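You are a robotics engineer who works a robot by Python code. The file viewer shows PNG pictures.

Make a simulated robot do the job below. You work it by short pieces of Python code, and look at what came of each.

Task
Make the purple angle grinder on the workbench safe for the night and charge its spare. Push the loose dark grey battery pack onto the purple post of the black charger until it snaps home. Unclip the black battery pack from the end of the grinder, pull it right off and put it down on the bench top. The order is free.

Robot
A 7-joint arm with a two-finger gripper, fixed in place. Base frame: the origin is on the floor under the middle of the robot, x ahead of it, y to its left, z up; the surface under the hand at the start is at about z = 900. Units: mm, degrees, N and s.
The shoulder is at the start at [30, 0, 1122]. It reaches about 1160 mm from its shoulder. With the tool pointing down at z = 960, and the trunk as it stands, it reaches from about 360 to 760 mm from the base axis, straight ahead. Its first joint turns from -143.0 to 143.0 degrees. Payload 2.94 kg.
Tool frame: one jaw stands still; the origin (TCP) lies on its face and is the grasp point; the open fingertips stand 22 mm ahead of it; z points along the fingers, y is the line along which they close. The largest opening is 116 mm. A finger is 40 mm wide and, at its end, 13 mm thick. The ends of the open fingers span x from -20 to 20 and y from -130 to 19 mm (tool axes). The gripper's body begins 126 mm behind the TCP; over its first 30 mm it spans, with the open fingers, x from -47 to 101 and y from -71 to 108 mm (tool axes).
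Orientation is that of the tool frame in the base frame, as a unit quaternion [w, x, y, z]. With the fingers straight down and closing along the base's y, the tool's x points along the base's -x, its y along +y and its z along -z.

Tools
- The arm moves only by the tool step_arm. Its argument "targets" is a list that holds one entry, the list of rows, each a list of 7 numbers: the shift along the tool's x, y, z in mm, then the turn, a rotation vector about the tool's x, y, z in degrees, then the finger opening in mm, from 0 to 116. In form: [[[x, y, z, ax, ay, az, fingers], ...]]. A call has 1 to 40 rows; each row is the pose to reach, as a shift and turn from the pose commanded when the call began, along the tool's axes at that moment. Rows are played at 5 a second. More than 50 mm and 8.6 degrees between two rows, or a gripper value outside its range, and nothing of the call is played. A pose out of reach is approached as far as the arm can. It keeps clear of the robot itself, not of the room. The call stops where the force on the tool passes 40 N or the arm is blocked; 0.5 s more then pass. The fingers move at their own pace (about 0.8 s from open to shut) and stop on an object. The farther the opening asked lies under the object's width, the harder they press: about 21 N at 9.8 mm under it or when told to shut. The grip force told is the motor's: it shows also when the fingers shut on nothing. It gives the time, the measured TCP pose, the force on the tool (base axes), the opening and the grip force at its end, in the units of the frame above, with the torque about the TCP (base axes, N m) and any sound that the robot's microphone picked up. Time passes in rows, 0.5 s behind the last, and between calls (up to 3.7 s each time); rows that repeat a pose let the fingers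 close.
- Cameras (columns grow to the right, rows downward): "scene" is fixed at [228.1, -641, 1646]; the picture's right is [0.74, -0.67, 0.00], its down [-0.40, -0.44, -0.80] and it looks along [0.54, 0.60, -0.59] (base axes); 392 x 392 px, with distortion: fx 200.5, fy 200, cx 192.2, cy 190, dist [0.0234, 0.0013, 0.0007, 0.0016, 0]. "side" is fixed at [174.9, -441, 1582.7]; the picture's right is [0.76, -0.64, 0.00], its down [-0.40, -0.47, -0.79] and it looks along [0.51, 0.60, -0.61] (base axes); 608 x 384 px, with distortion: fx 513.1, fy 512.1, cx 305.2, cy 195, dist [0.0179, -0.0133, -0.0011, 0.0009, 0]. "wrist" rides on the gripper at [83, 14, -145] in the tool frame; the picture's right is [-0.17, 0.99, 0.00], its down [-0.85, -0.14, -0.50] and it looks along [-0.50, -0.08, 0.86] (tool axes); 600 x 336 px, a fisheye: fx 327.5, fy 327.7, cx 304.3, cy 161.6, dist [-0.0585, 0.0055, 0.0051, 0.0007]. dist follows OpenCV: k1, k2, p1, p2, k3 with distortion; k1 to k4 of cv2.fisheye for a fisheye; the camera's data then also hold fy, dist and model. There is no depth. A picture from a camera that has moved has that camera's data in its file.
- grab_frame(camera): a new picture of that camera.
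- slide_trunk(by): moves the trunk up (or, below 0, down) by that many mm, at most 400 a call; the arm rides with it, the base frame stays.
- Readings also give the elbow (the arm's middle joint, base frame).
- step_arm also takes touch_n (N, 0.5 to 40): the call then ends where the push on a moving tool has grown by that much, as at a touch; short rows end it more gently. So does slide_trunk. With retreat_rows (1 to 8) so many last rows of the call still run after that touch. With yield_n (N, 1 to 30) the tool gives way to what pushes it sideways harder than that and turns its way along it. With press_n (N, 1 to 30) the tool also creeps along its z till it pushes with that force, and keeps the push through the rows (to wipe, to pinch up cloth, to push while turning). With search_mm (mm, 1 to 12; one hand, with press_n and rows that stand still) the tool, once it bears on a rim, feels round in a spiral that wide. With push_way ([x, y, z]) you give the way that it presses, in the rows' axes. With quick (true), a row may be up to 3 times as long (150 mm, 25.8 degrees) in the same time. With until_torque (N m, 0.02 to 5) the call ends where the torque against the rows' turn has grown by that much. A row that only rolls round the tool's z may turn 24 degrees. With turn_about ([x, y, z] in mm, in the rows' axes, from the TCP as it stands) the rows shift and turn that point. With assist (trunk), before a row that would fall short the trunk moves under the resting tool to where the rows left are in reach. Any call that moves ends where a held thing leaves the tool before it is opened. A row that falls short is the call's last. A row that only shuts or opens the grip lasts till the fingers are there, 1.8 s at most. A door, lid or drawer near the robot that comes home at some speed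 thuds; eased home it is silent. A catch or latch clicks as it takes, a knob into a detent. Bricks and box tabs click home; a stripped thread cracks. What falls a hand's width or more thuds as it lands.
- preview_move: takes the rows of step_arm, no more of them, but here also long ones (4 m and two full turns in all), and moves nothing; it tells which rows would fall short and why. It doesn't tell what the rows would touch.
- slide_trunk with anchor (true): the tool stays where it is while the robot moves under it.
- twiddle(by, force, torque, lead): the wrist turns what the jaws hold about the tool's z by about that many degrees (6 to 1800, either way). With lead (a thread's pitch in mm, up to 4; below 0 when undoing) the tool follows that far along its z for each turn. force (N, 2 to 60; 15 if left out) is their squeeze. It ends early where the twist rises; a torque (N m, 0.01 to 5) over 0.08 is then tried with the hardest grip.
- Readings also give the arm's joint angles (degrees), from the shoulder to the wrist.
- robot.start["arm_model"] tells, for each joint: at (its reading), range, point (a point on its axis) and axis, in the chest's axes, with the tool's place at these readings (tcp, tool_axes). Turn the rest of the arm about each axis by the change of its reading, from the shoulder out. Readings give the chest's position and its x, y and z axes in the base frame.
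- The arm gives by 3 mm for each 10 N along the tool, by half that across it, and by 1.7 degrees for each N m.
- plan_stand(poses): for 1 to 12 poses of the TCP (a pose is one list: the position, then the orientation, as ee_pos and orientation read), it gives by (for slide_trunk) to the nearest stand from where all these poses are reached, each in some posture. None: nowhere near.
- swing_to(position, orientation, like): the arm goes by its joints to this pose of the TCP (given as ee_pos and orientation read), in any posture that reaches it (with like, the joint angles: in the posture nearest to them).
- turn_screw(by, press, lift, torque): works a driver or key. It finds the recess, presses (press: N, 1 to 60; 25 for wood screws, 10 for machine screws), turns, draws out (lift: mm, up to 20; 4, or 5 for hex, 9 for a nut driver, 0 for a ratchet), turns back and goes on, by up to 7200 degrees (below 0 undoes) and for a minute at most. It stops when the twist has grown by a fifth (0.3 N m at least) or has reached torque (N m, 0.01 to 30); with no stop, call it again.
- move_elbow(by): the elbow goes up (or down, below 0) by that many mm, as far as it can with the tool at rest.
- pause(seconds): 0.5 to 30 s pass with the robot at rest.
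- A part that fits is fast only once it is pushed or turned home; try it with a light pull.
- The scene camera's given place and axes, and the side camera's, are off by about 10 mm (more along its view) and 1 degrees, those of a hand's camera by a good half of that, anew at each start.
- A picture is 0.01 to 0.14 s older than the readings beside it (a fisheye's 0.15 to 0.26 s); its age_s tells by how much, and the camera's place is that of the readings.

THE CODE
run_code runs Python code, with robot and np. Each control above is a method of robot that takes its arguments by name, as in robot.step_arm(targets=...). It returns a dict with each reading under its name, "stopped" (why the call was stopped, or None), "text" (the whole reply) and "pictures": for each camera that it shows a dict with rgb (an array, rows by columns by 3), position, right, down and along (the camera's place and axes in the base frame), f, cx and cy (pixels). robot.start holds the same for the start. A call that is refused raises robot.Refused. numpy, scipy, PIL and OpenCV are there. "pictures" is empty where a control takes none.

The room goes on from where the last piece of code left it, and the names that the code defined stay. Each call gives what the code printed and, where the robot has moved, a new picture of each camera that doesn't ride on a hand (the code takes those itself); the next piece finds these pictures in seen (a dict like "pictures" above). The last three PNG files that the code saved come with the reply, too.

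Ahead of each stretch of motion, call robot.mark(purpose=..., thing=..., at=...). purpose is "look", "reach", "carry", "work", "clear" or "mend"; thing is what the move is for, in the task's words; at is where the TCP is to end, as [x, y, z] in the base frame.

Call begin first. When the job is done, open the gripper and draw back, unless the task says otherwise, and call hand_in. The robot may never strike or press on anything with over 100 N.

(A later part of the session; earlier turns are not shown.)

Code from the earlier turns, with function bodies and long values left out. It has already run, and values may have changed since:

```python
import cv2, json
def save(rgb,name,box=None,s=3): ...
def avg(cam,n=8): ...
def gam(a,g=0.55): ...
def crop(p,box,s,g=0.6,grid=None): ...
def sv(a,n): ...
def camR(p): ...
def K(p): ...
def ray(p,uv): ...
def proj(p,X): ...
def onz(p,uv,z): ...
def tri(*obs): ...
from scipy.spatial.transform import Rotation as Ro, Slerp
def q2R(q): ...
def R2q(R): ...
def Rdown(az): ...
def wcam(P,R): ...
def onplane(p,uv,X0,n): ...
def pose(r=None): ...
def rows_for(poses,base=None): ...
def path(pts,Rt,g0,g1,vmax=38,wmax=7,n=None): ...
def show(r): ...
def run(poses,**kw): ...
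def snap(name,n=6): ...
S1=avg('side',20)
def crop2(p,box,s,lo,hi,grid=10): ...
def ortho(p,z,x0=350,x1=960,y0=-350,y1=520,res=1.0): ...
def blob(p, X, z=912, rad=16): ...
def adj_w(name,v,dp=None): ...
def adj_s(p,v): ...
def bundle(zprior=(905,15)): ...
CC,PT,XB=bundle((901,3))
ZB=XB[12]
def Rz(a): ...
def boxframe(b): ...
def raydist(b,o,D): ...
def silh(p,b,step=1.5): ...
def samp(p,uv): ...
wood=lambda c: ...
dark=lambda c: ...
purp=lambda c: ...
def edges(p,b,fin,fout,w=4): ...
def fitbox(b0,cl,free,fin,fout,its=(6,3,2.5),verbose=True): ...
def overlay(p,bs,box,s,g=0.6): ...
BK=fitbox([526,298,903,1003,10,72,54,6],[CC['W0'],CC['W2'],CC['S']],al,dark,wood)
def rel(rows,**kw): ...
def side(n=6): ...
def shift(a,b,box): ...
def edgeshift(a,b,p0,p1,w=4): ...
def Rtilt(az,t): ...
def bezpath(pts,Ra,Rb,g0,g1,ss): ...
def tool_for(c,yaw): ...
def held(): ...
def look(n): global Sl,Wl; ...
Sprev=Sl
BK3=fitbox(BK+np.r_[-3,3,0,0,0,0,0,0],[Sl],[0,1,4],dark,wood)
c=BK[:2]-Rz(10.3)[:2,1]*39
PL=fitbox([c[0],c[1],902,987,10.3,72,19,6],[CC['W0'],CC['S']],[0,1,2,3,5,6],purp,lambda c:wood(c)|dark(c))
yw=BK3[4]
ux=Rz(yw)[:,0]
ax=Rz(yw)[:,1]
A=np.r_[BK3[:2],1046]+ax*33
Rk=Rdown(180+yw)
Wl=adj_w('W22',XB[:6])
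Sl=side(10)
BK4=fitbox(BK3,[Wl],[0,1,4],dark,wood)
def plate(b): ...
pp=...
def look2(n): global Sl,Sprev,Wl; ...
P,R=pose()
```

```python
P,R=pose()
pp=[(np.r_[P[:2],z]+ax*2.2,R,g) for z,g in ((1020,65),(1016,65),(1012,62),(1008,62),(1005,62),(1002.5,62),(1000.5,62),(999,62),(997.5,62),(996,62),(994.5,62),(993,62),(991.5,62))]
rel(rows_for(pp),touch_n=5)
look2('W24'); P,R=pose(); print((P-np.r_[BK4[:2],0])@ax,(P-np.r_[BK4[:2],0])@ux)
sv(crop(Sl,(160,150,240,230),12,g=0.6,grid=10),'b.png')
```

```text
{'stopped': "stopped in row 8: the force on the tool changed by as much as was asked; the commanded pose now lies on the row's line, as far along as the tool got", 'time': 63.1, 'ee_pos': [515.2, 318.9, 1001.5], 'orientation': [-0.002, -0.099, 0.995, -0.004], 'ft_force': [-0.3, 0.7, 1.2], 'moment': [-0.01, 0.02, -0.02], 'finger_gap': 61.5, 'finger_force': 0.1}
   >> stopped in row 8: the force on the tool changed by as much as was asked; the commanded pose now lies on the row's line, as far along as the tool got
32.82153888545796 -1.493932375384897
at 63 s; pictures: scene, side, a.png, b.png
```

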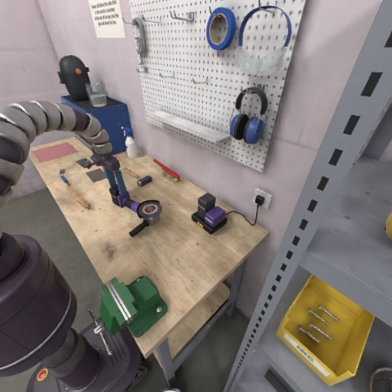

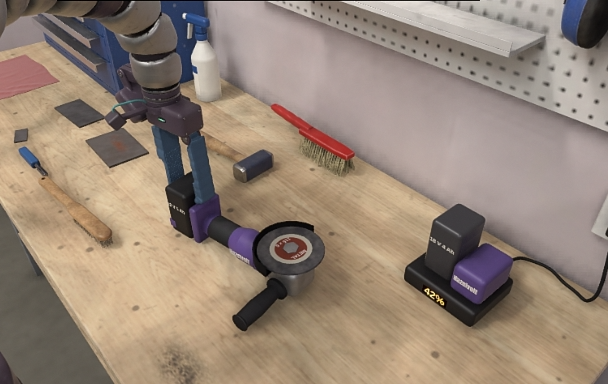

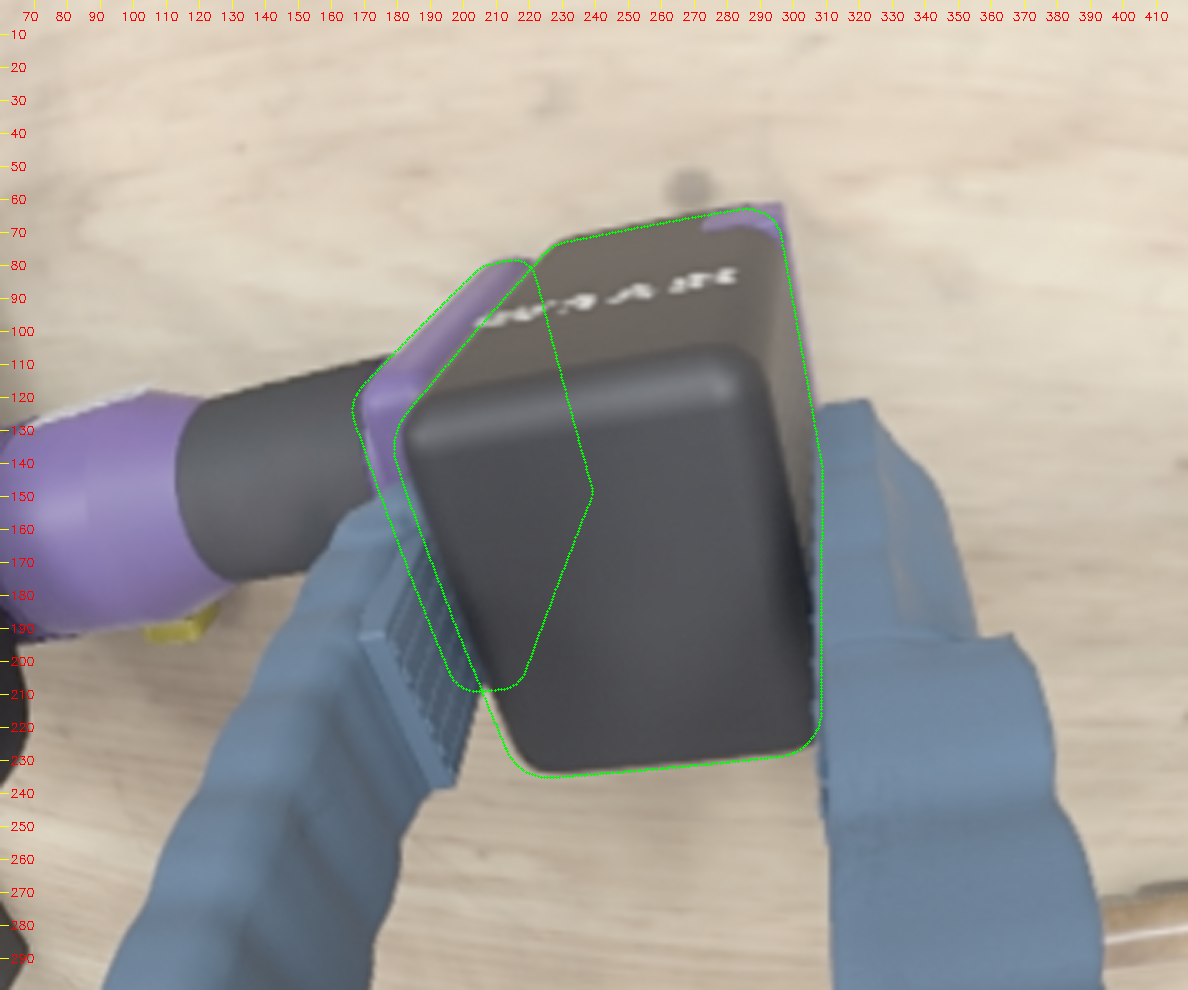

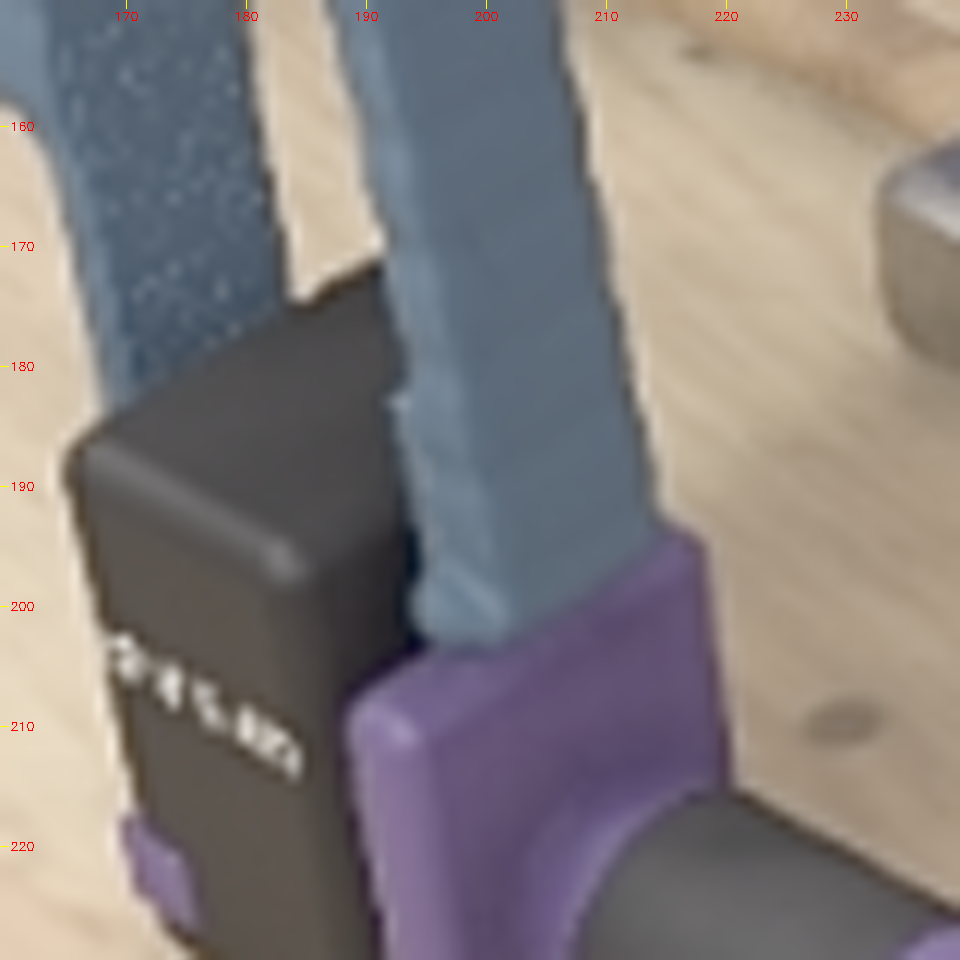

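```python
P,R=pose()
robot.mark(purpose='work',thing='black battery pack: unclip it from the grinder',at=(P-ax*3+[0,0,6]).round(1).tolist())
rows=[[0,-1.8,0,0,0,0,58],[0,-1.8,0,0,0,0,40],[0,-1.8,0,0,0,0,40]]+[[0,-1.8,0,-t,0,0,40] for t in (0.6,1.5,2.5,3.5,4.5,5.5,6,6)]
rel(rows,turn_about=[0,-65,14])
look2('W25'); print('disc',shift(Sprev,Sl,(255,220,330,280)),'plate',shift(Sprev,Sl,(196,212,233,248)))
sv(crop(Sl,(160,150,240,250),10,g=0.6,grid=10),'c.png')
```

```text
{'stopped': None, 'time': 65.5, 'ee_pos': [514.7, 316.3, 1006.9], 'orientation': [-0.001, -0.101, 0.994, 0.031], 'ft_force': [-1.3, 5.0, -4.4], 'moment': [-1.37, -0.29, 0.23], 'finger_gap': 58.6, 'finger_force': 21.0}
disc [0.46 0.06] plate [-0.75  0.32]
at 66 s; pictures: scene, side, a.png, b.png, c.png
```

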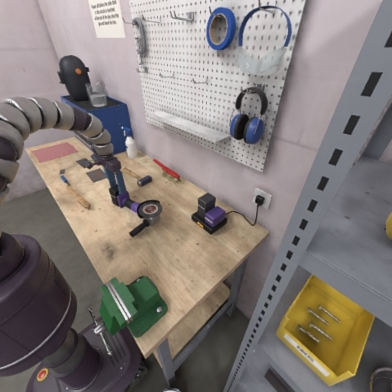

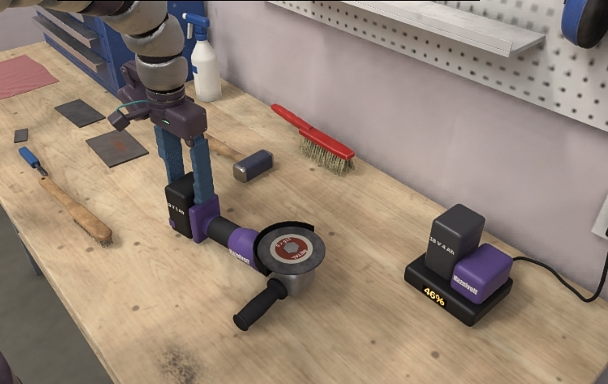

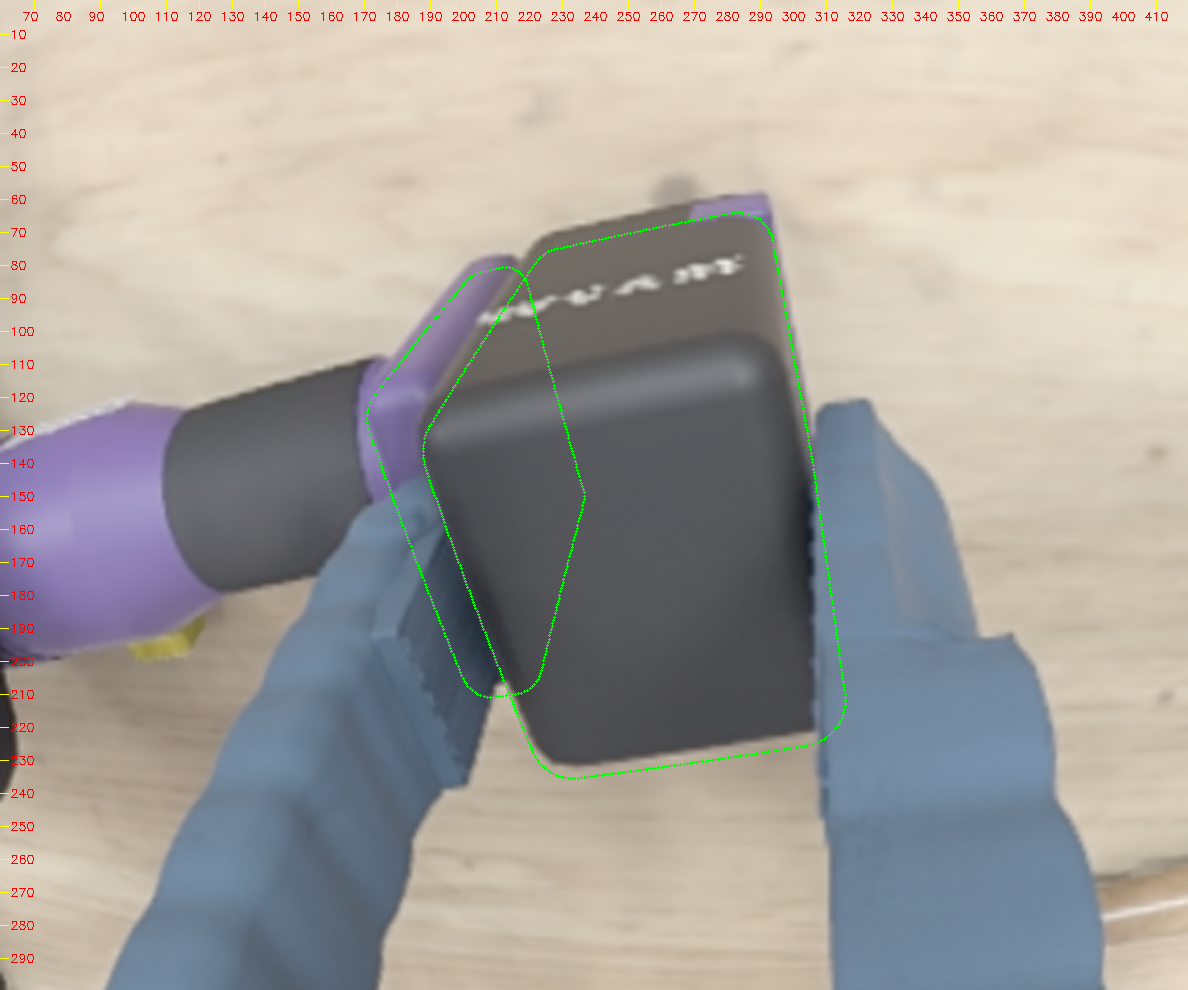

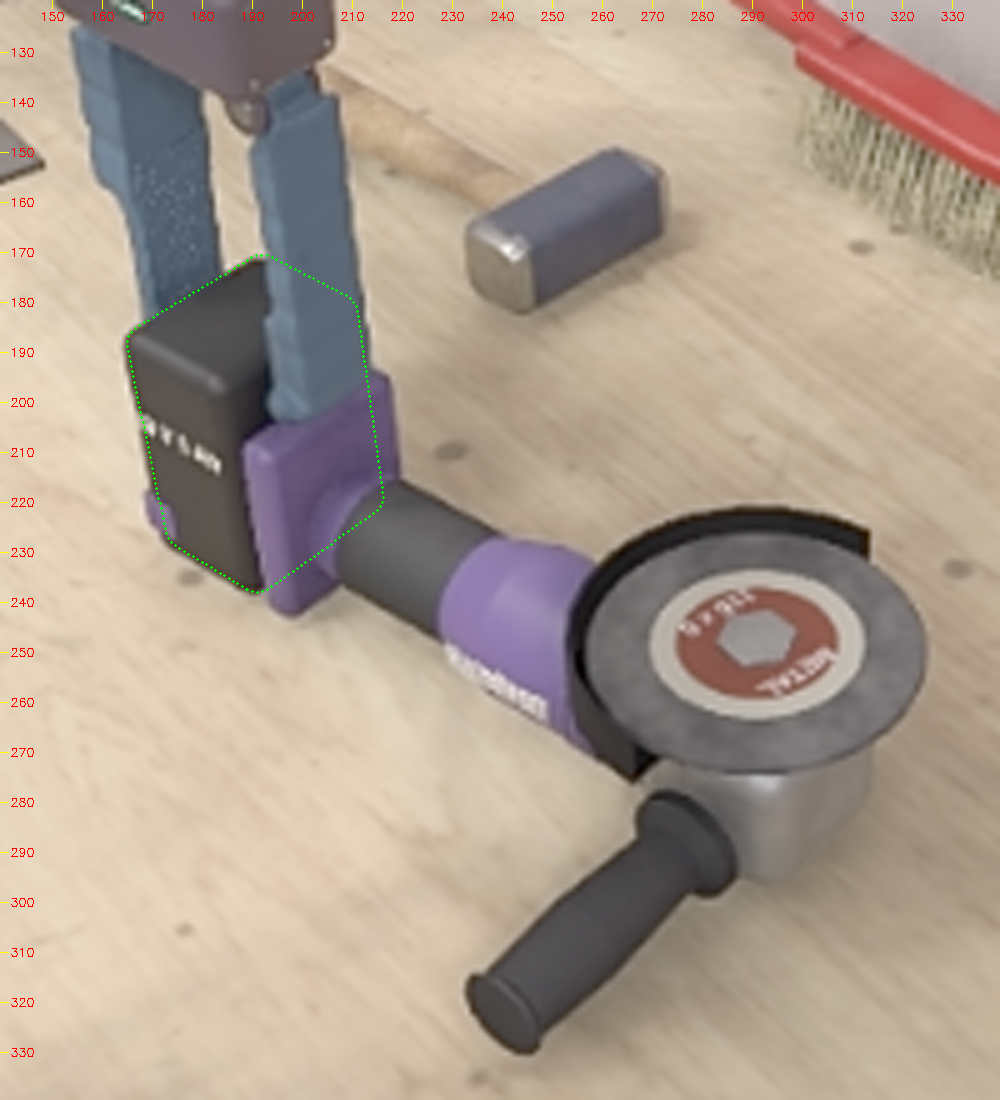

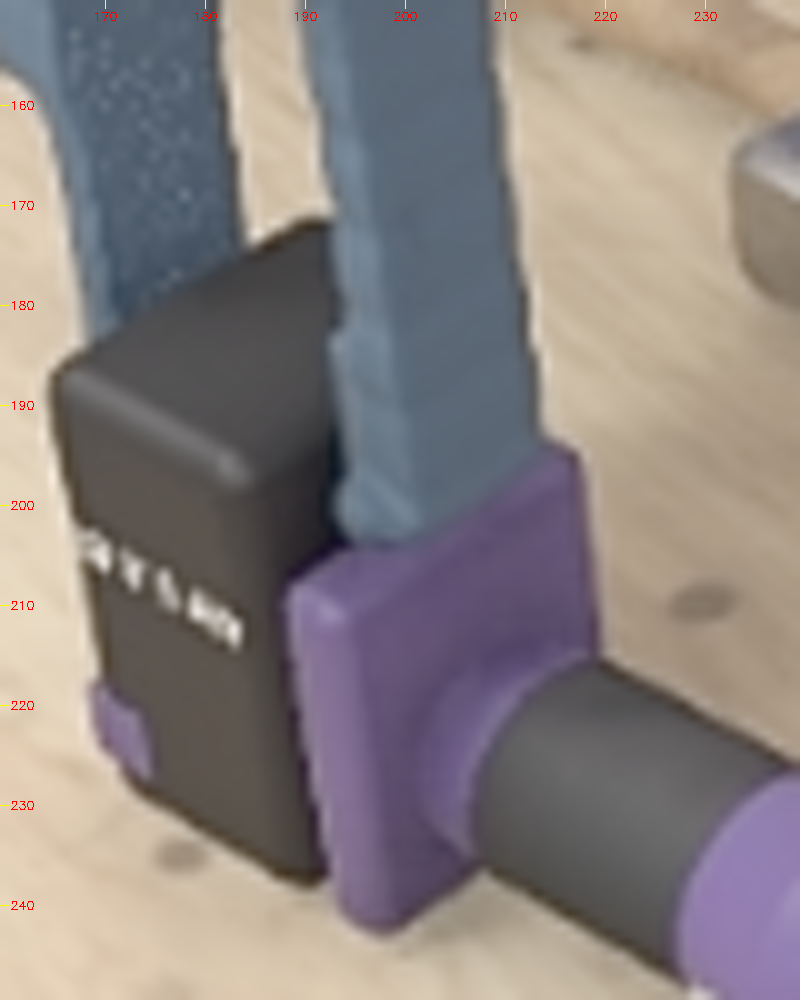

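```python
Rc=Rk@Ro.from_rotvec([-6,0,0],degrees=True).as_matrix()
P,R=pose()
robot.mark(purpose='work',thing='black battery pack: hold the grinder down and unclip it',at=(P+ax*1+[0,0,-6]).round(1).tolist())
rows=[[*(Rc.T@(ax*a+[0,0,-d])),t,0,0,61] for a,d,t in ((0.8,0,1.2),(1.2,0.5,2.8),(1.2,2.5,4),(1.2,5.5,4.2),(1.2,8.5,3.9),(1.2,11,3.6),(1.2,12,3.5),(1.2,12,3.5))]
rel(rows,turn_about=[0,-65,14])
look2('W26'); print('disc',shift(Sprev,Sl,(255,220,330,280)),'plate',shift(Sprev,Sl,(196,212,233,248)))
sv(crop(Sl,(160,150,240,250),8,g=0.6,grid=10),'b.png')
```

```text
{'stopped': None, 'time': 67.2, 'ee_pos': [516.3, 318.0, 1003.4], 'orientation': [0.004, -0.098, 0.995, 0.004], 'ft_force': [-0.3, 1.7, 20.7], 'moment': [-1.39, -0.16, 0.01], 'finger_gap': 60.3, 'finger_force': 0.0}
disc [-0.54  0.02] plate [-0.21  0.18]
at 67 s; pictures: scene, side, a.png, b.png
```

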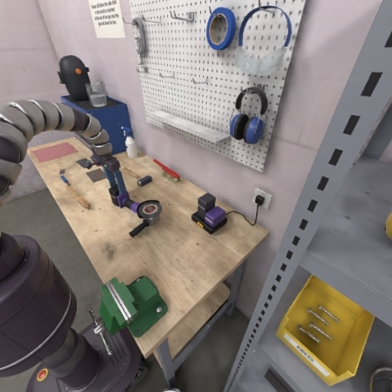

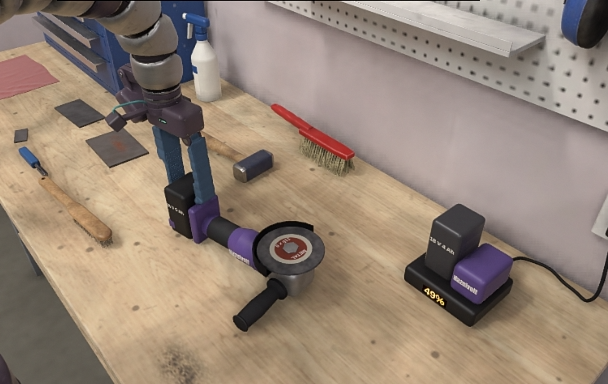

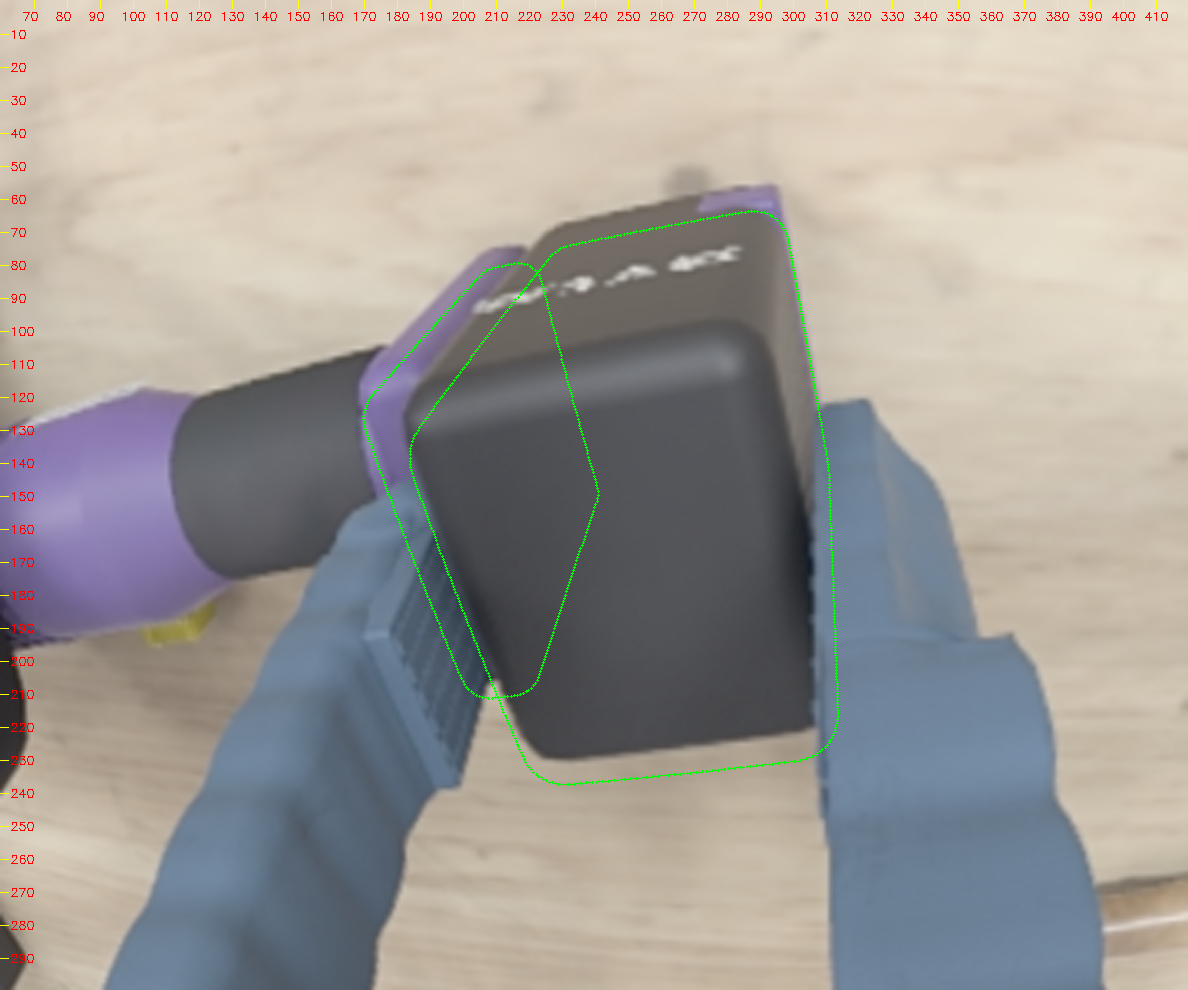

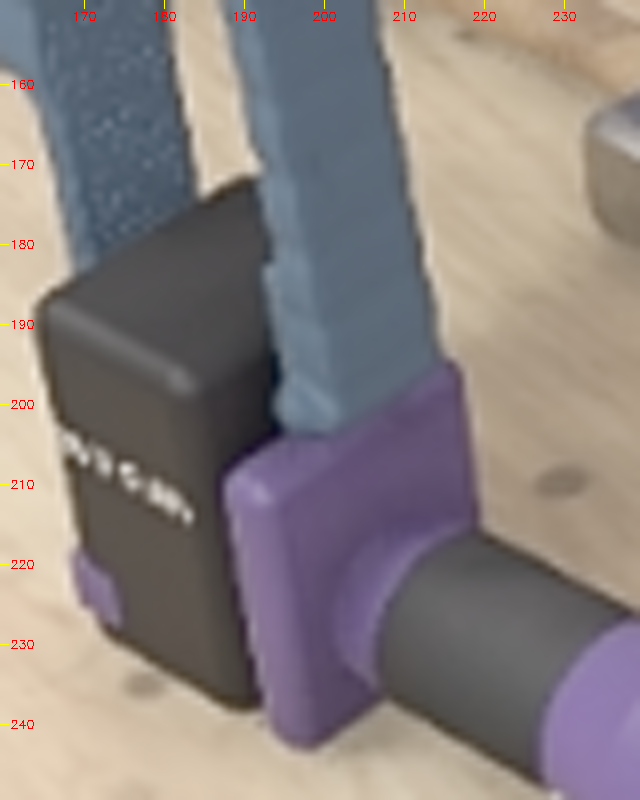

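```python
sv(crop(CC['S'],(225,265,310,340),10,g=0.6,grid=10),'a.png')
sv(crop(CC['W1'],(185,0,270,75),10,g=0.6,grid=10),'b.png')
X,e=tri((CC['S'],(240.3,324.7)),(CC['W1'],(205.5,19)),(CC['W2'],(213.5,271.5))); print(X,e,Rz(10.3).T@(X-np.r_[BK[:2],ZB]))
print(Rz(10.3).T@(PT['nut']-np.r_[BK[:2],ZB]))
```

```text
[437.   11.7 922.8] [1.5, 2.1, 3.3] [-132.81 -249.75   21.14]
[  -0.74 -249.19   87.68]
at 67 s; pictures: a.png, b.png
```

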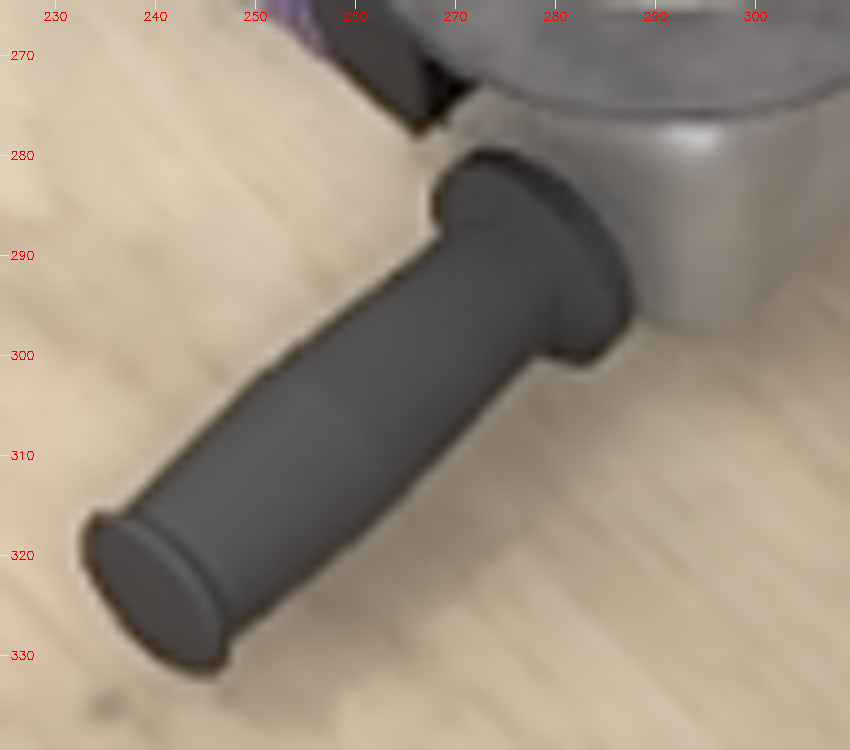

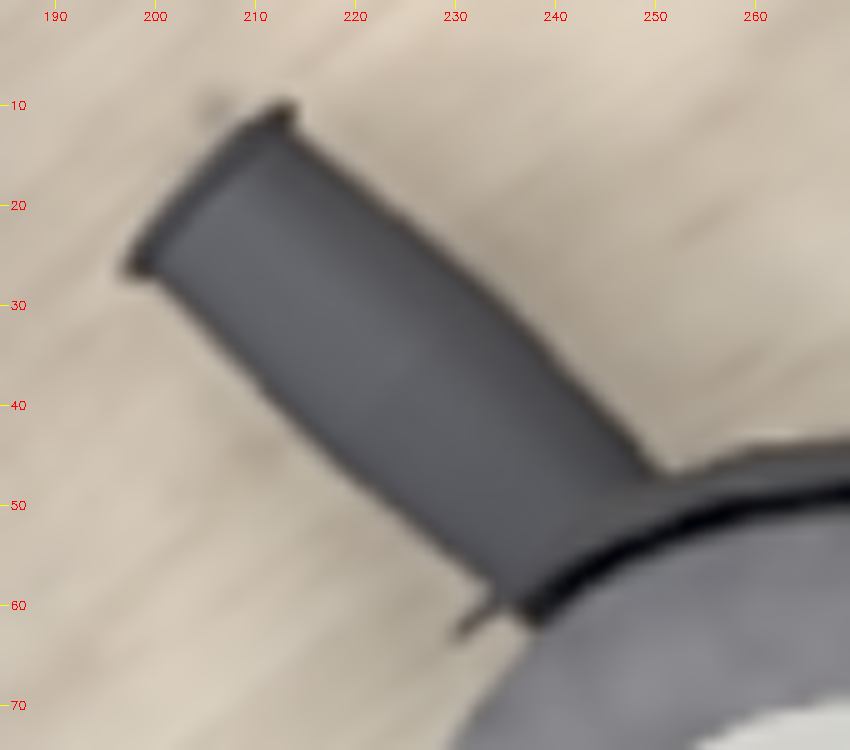

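```python
Rc=Rk@Ro.from_rotvec([-2.5,0,0],degrees=True).as_matrix()
rows=[[*(Rc.T@(-ux*a-ax*1+[0,0,u])),p,-t,0,g] for a,u,p,t,g in ((0,4,1,0,61),(0,7,1.8,0,40),(0,7,1.8,0,40),(0,7,1.8,0,40),(0.5,6.5,1.7,1,40),(1.2,6,1.6,2.5,40),(2,5.5,1.5,4,40),(2.7,5,1.3,5.5,40),(3,4.5,1,7,40),(3,4,0.7,8.3,40),(3,4,0.5,9,40))]
rel(rows,turn_about=[18,-65,14])
Rc=Rc@Ro.from_rotvec([0.5,-9,0],degrees=True).as_matrix()
look2('W27'); print('disc',shift(Sprev,Sl,(255,220,330,280)),'plate',shift(Sprev,Sl,(196,212,233,248)))
sv(crop(Sl,(150,150,240,250),9,g=0.6,grid=10),'c.png')
```

```text
{'stopped': None, 'time': 69.7, 'ee_pos': [509.8, 315.5, 1003.3], 'orientation': [0.071, -0.103, 0.992, 0.003], 'ft_force': [4.7, 5.7, 10.8], 'moment': [-1.36, 0.33, 0.39], 'finger_gap': 57.6, 'finger_force': 20.8}
disc [-0.84  0.13] plate [-0.83  0.37]
at 70 s; pictures: scene, side, a.png, b.png, c.png
```

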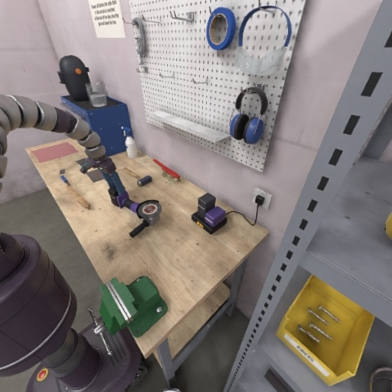

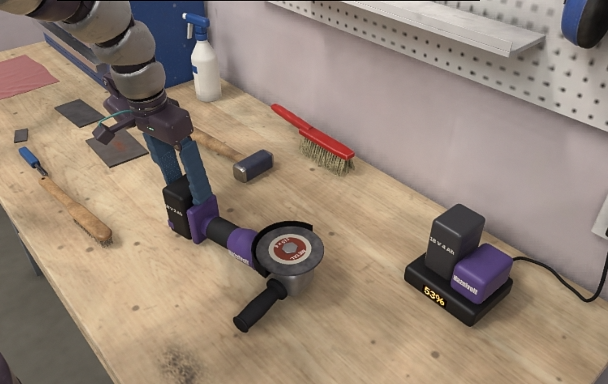

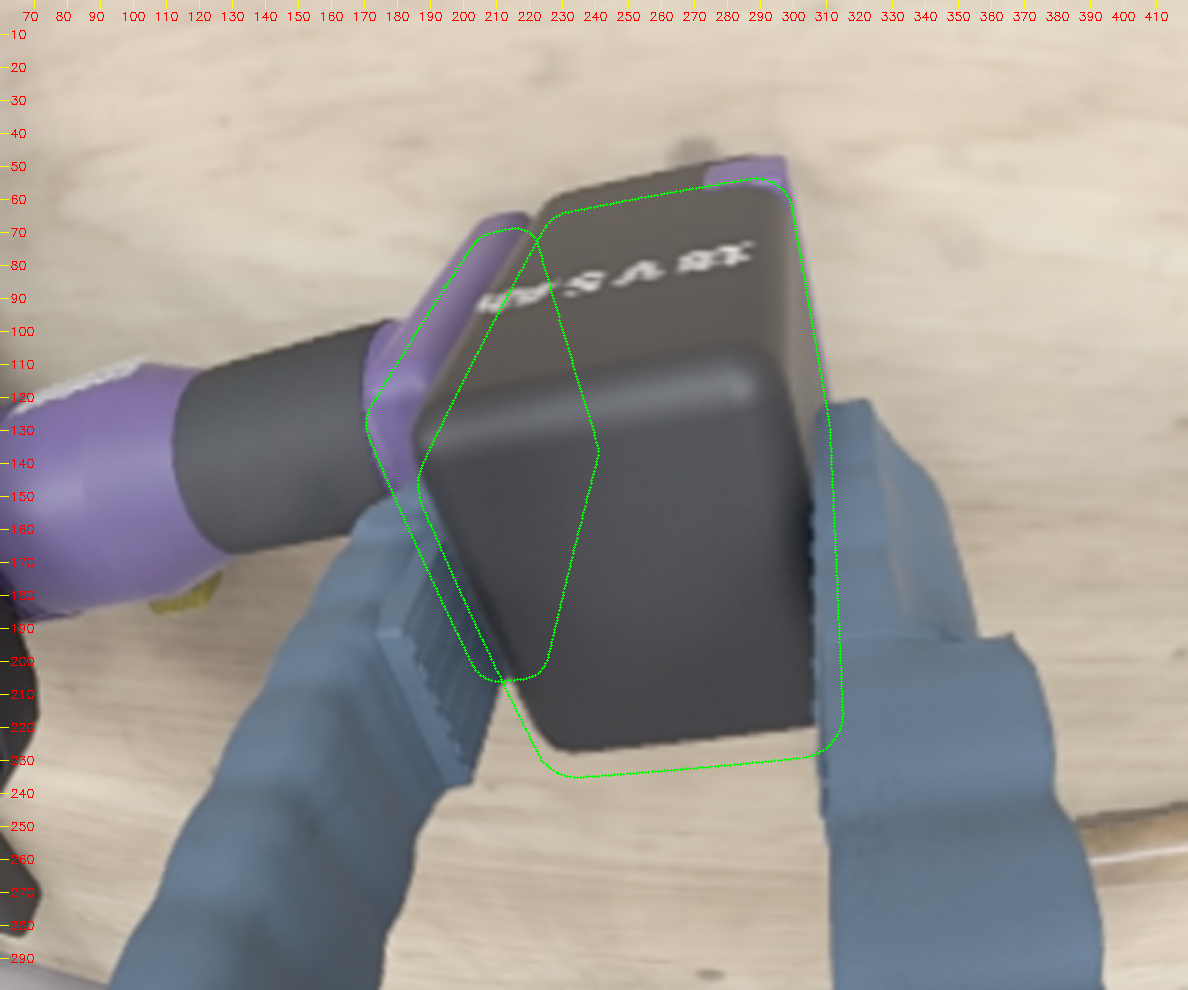

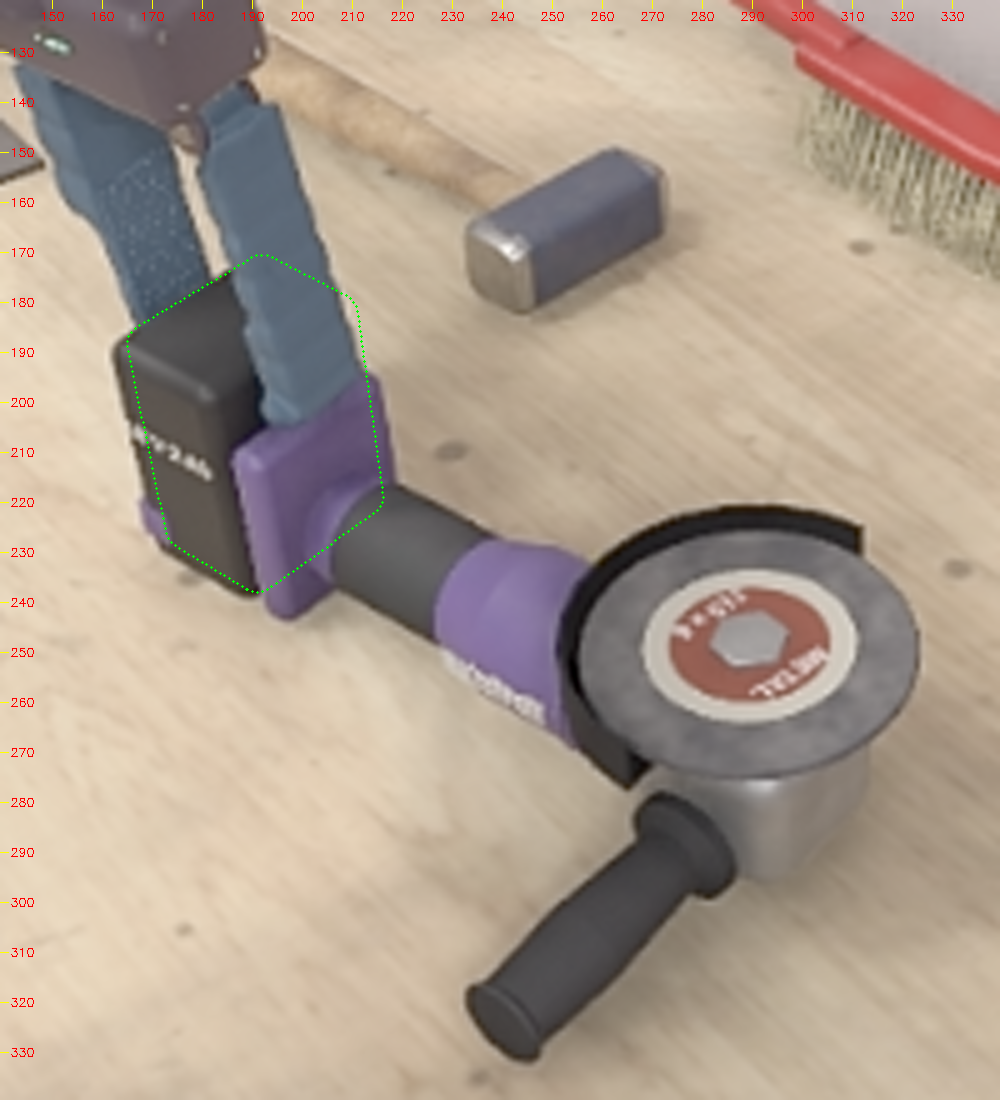

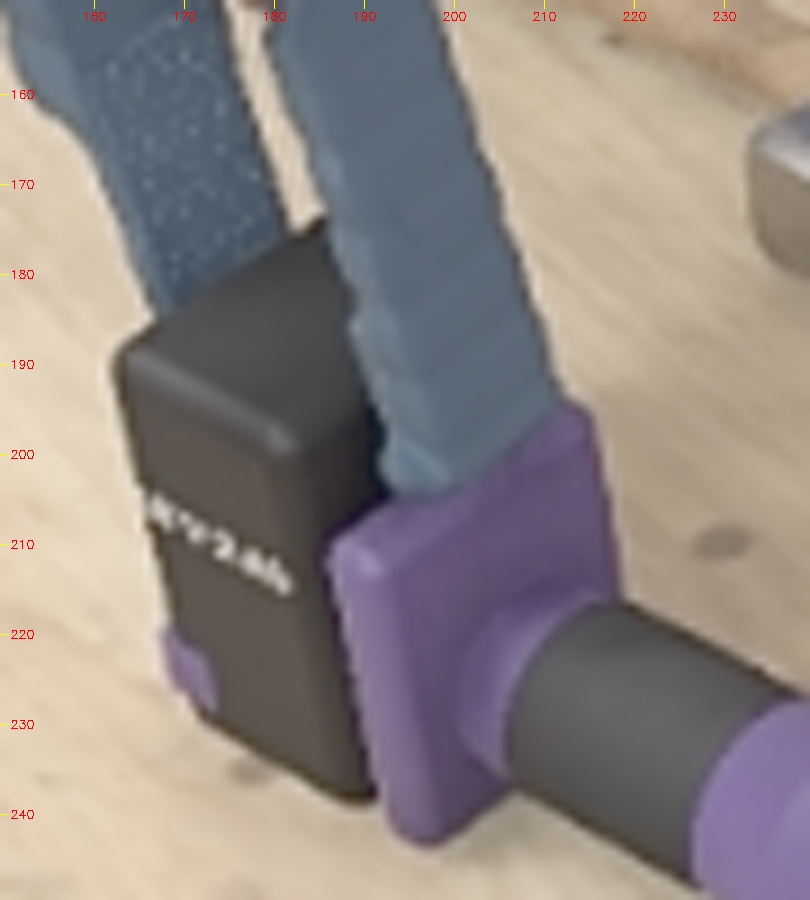

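```python
P,R=pose()
robot.mark(purpose='work',thing='black battery pack: unclip it from the grinder',at=(P+[0,0,7]).round(1).tolist())
rows=[[*(Rc.T@((ux+ax)*a+[0,0,u])),0,0,0,40] for a,u in ((0.3,2),(0.7,5),(1,8),(1.3,11),(1.5,13.5),(1.5,15),(1.5,15))]
rel(rows)
look2('W28'); print('disc',shift(Sprev,Sl,(255,220,330,280)),'plate',shift(Sprev,Sl,(196,212,233,248)))
sv(crop(Sl,(150,150,240,250),9,g=0.6,grid=10),'c.png')
```

```text
{'stopped': None, 'time': 71.3, 'ee_pos': [512.2, 316.2, 1009.8], 'orientation': [0.073, -0.1, 0.992, 0.021], 'ft_force': [1.6, -3.1, -9.7], 'moment': [-0.07, 0.03, 0.25], 'finger_gap': 57.6, 'finger_force': 20.8}
disc [ 0.24 -0.37] plate [-0.84 -1.71]
at 71 s; pictures: scene, side, a.png, b.png, c.png
```

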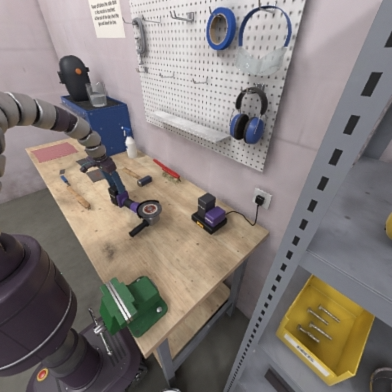

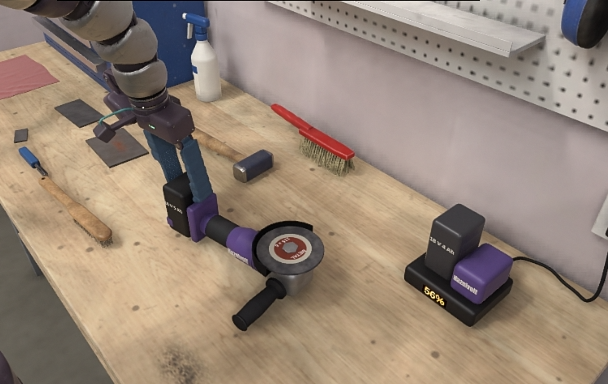

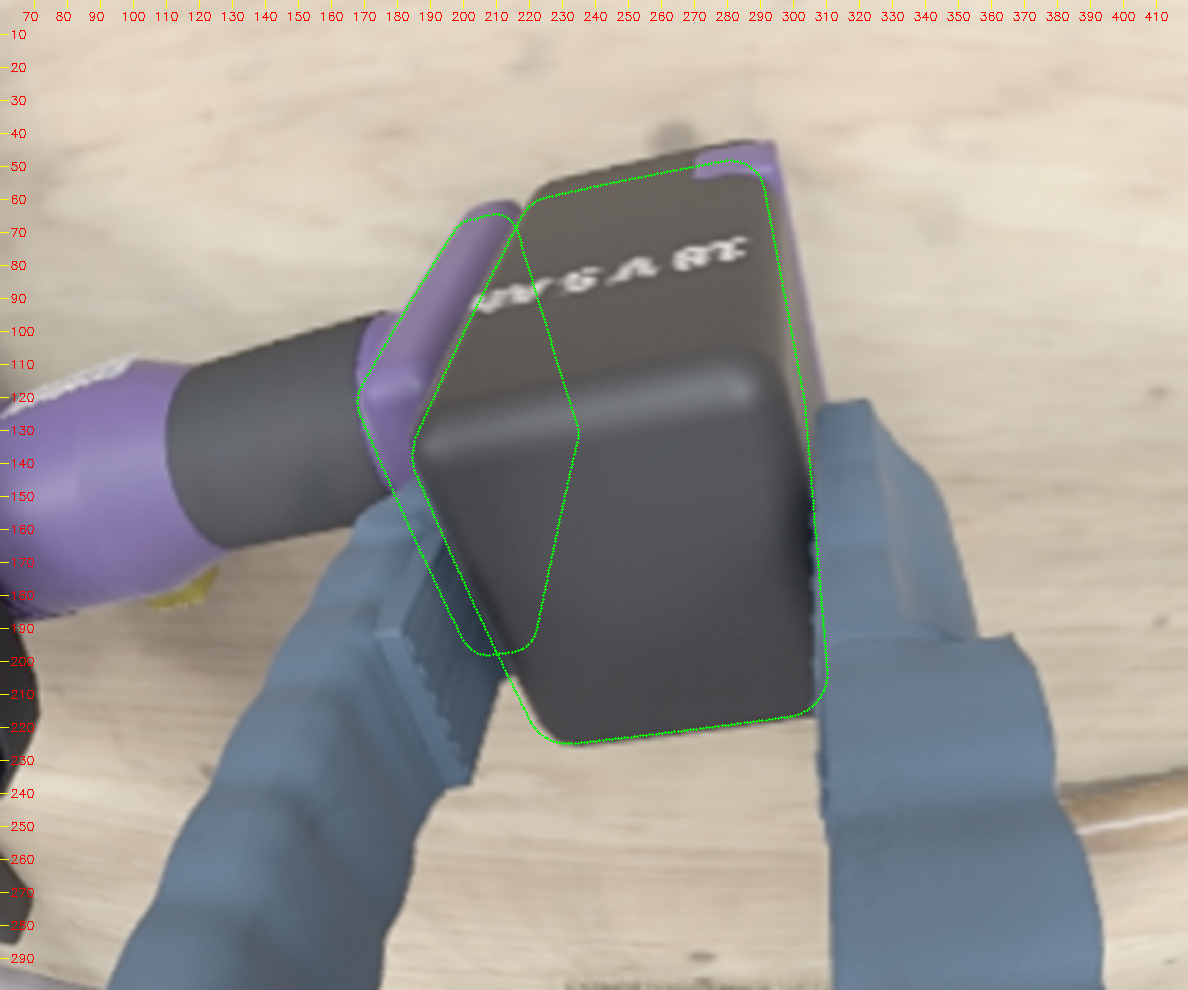

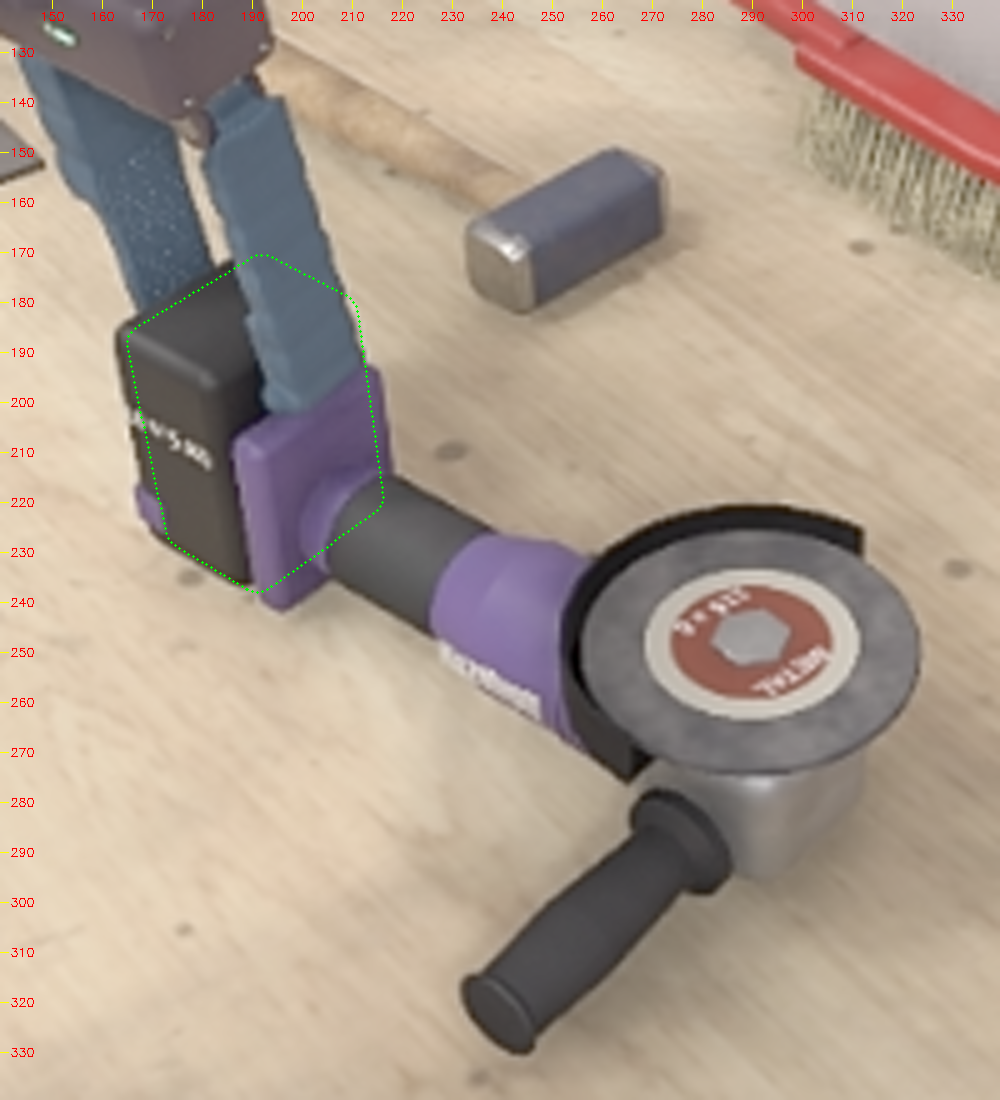

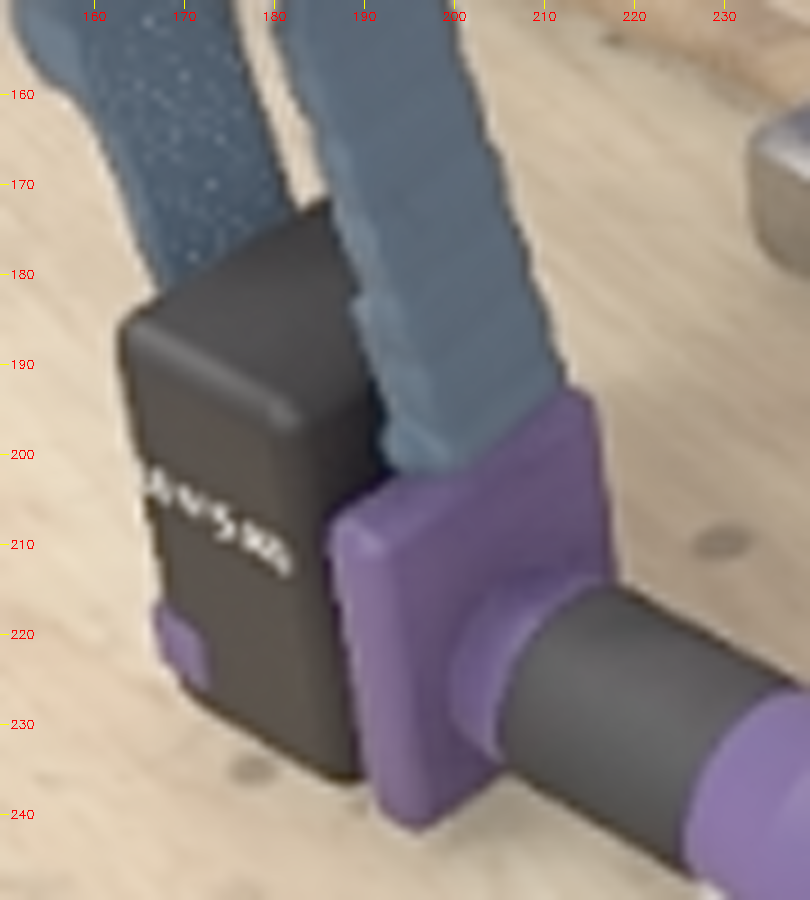

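```python
o=ortho(dict(CC['S'],rgb=S1['rgb']),ZB,280,960,-100,900,1.0)
im=np.ascontiguousarray(np.clip(o,0,255).astype(np.uint8)); im=cv2.resize(im,None,fx=1.4,fy=1.4)
for x in range(300,960,100): cv2.putText(im,'x%d'%x,(2,int((x-280)*1.4)),0,0.45,(255,0,0),1); cv2.line(im,(0,int((x-280)*1.4)),(1400,int((x-280)*1.4)),(255,255,255),1)
for y in range(0,900,100): cv2.putText(im,'y%d'%y,(int((y+100)*1.4),12),0,0.45,(255,0,0),1); cv2.line(im,(int((y+100)*1.4),0),(int((y+100)*1.4),1000),(255,255,255),1)
sv(im,'a.png')
sv(crop(S1,(0,85,160,255),7,g=0.8,grid=10),'b.png')
snap('W28',20); Wl=adj_w('W28',XB[:6]); sv(crop2(Wl,(160,30,320,140),8,20,190),'c.png')
```

```text
at 71 s; pictures: a.png, b.png, c.png
```

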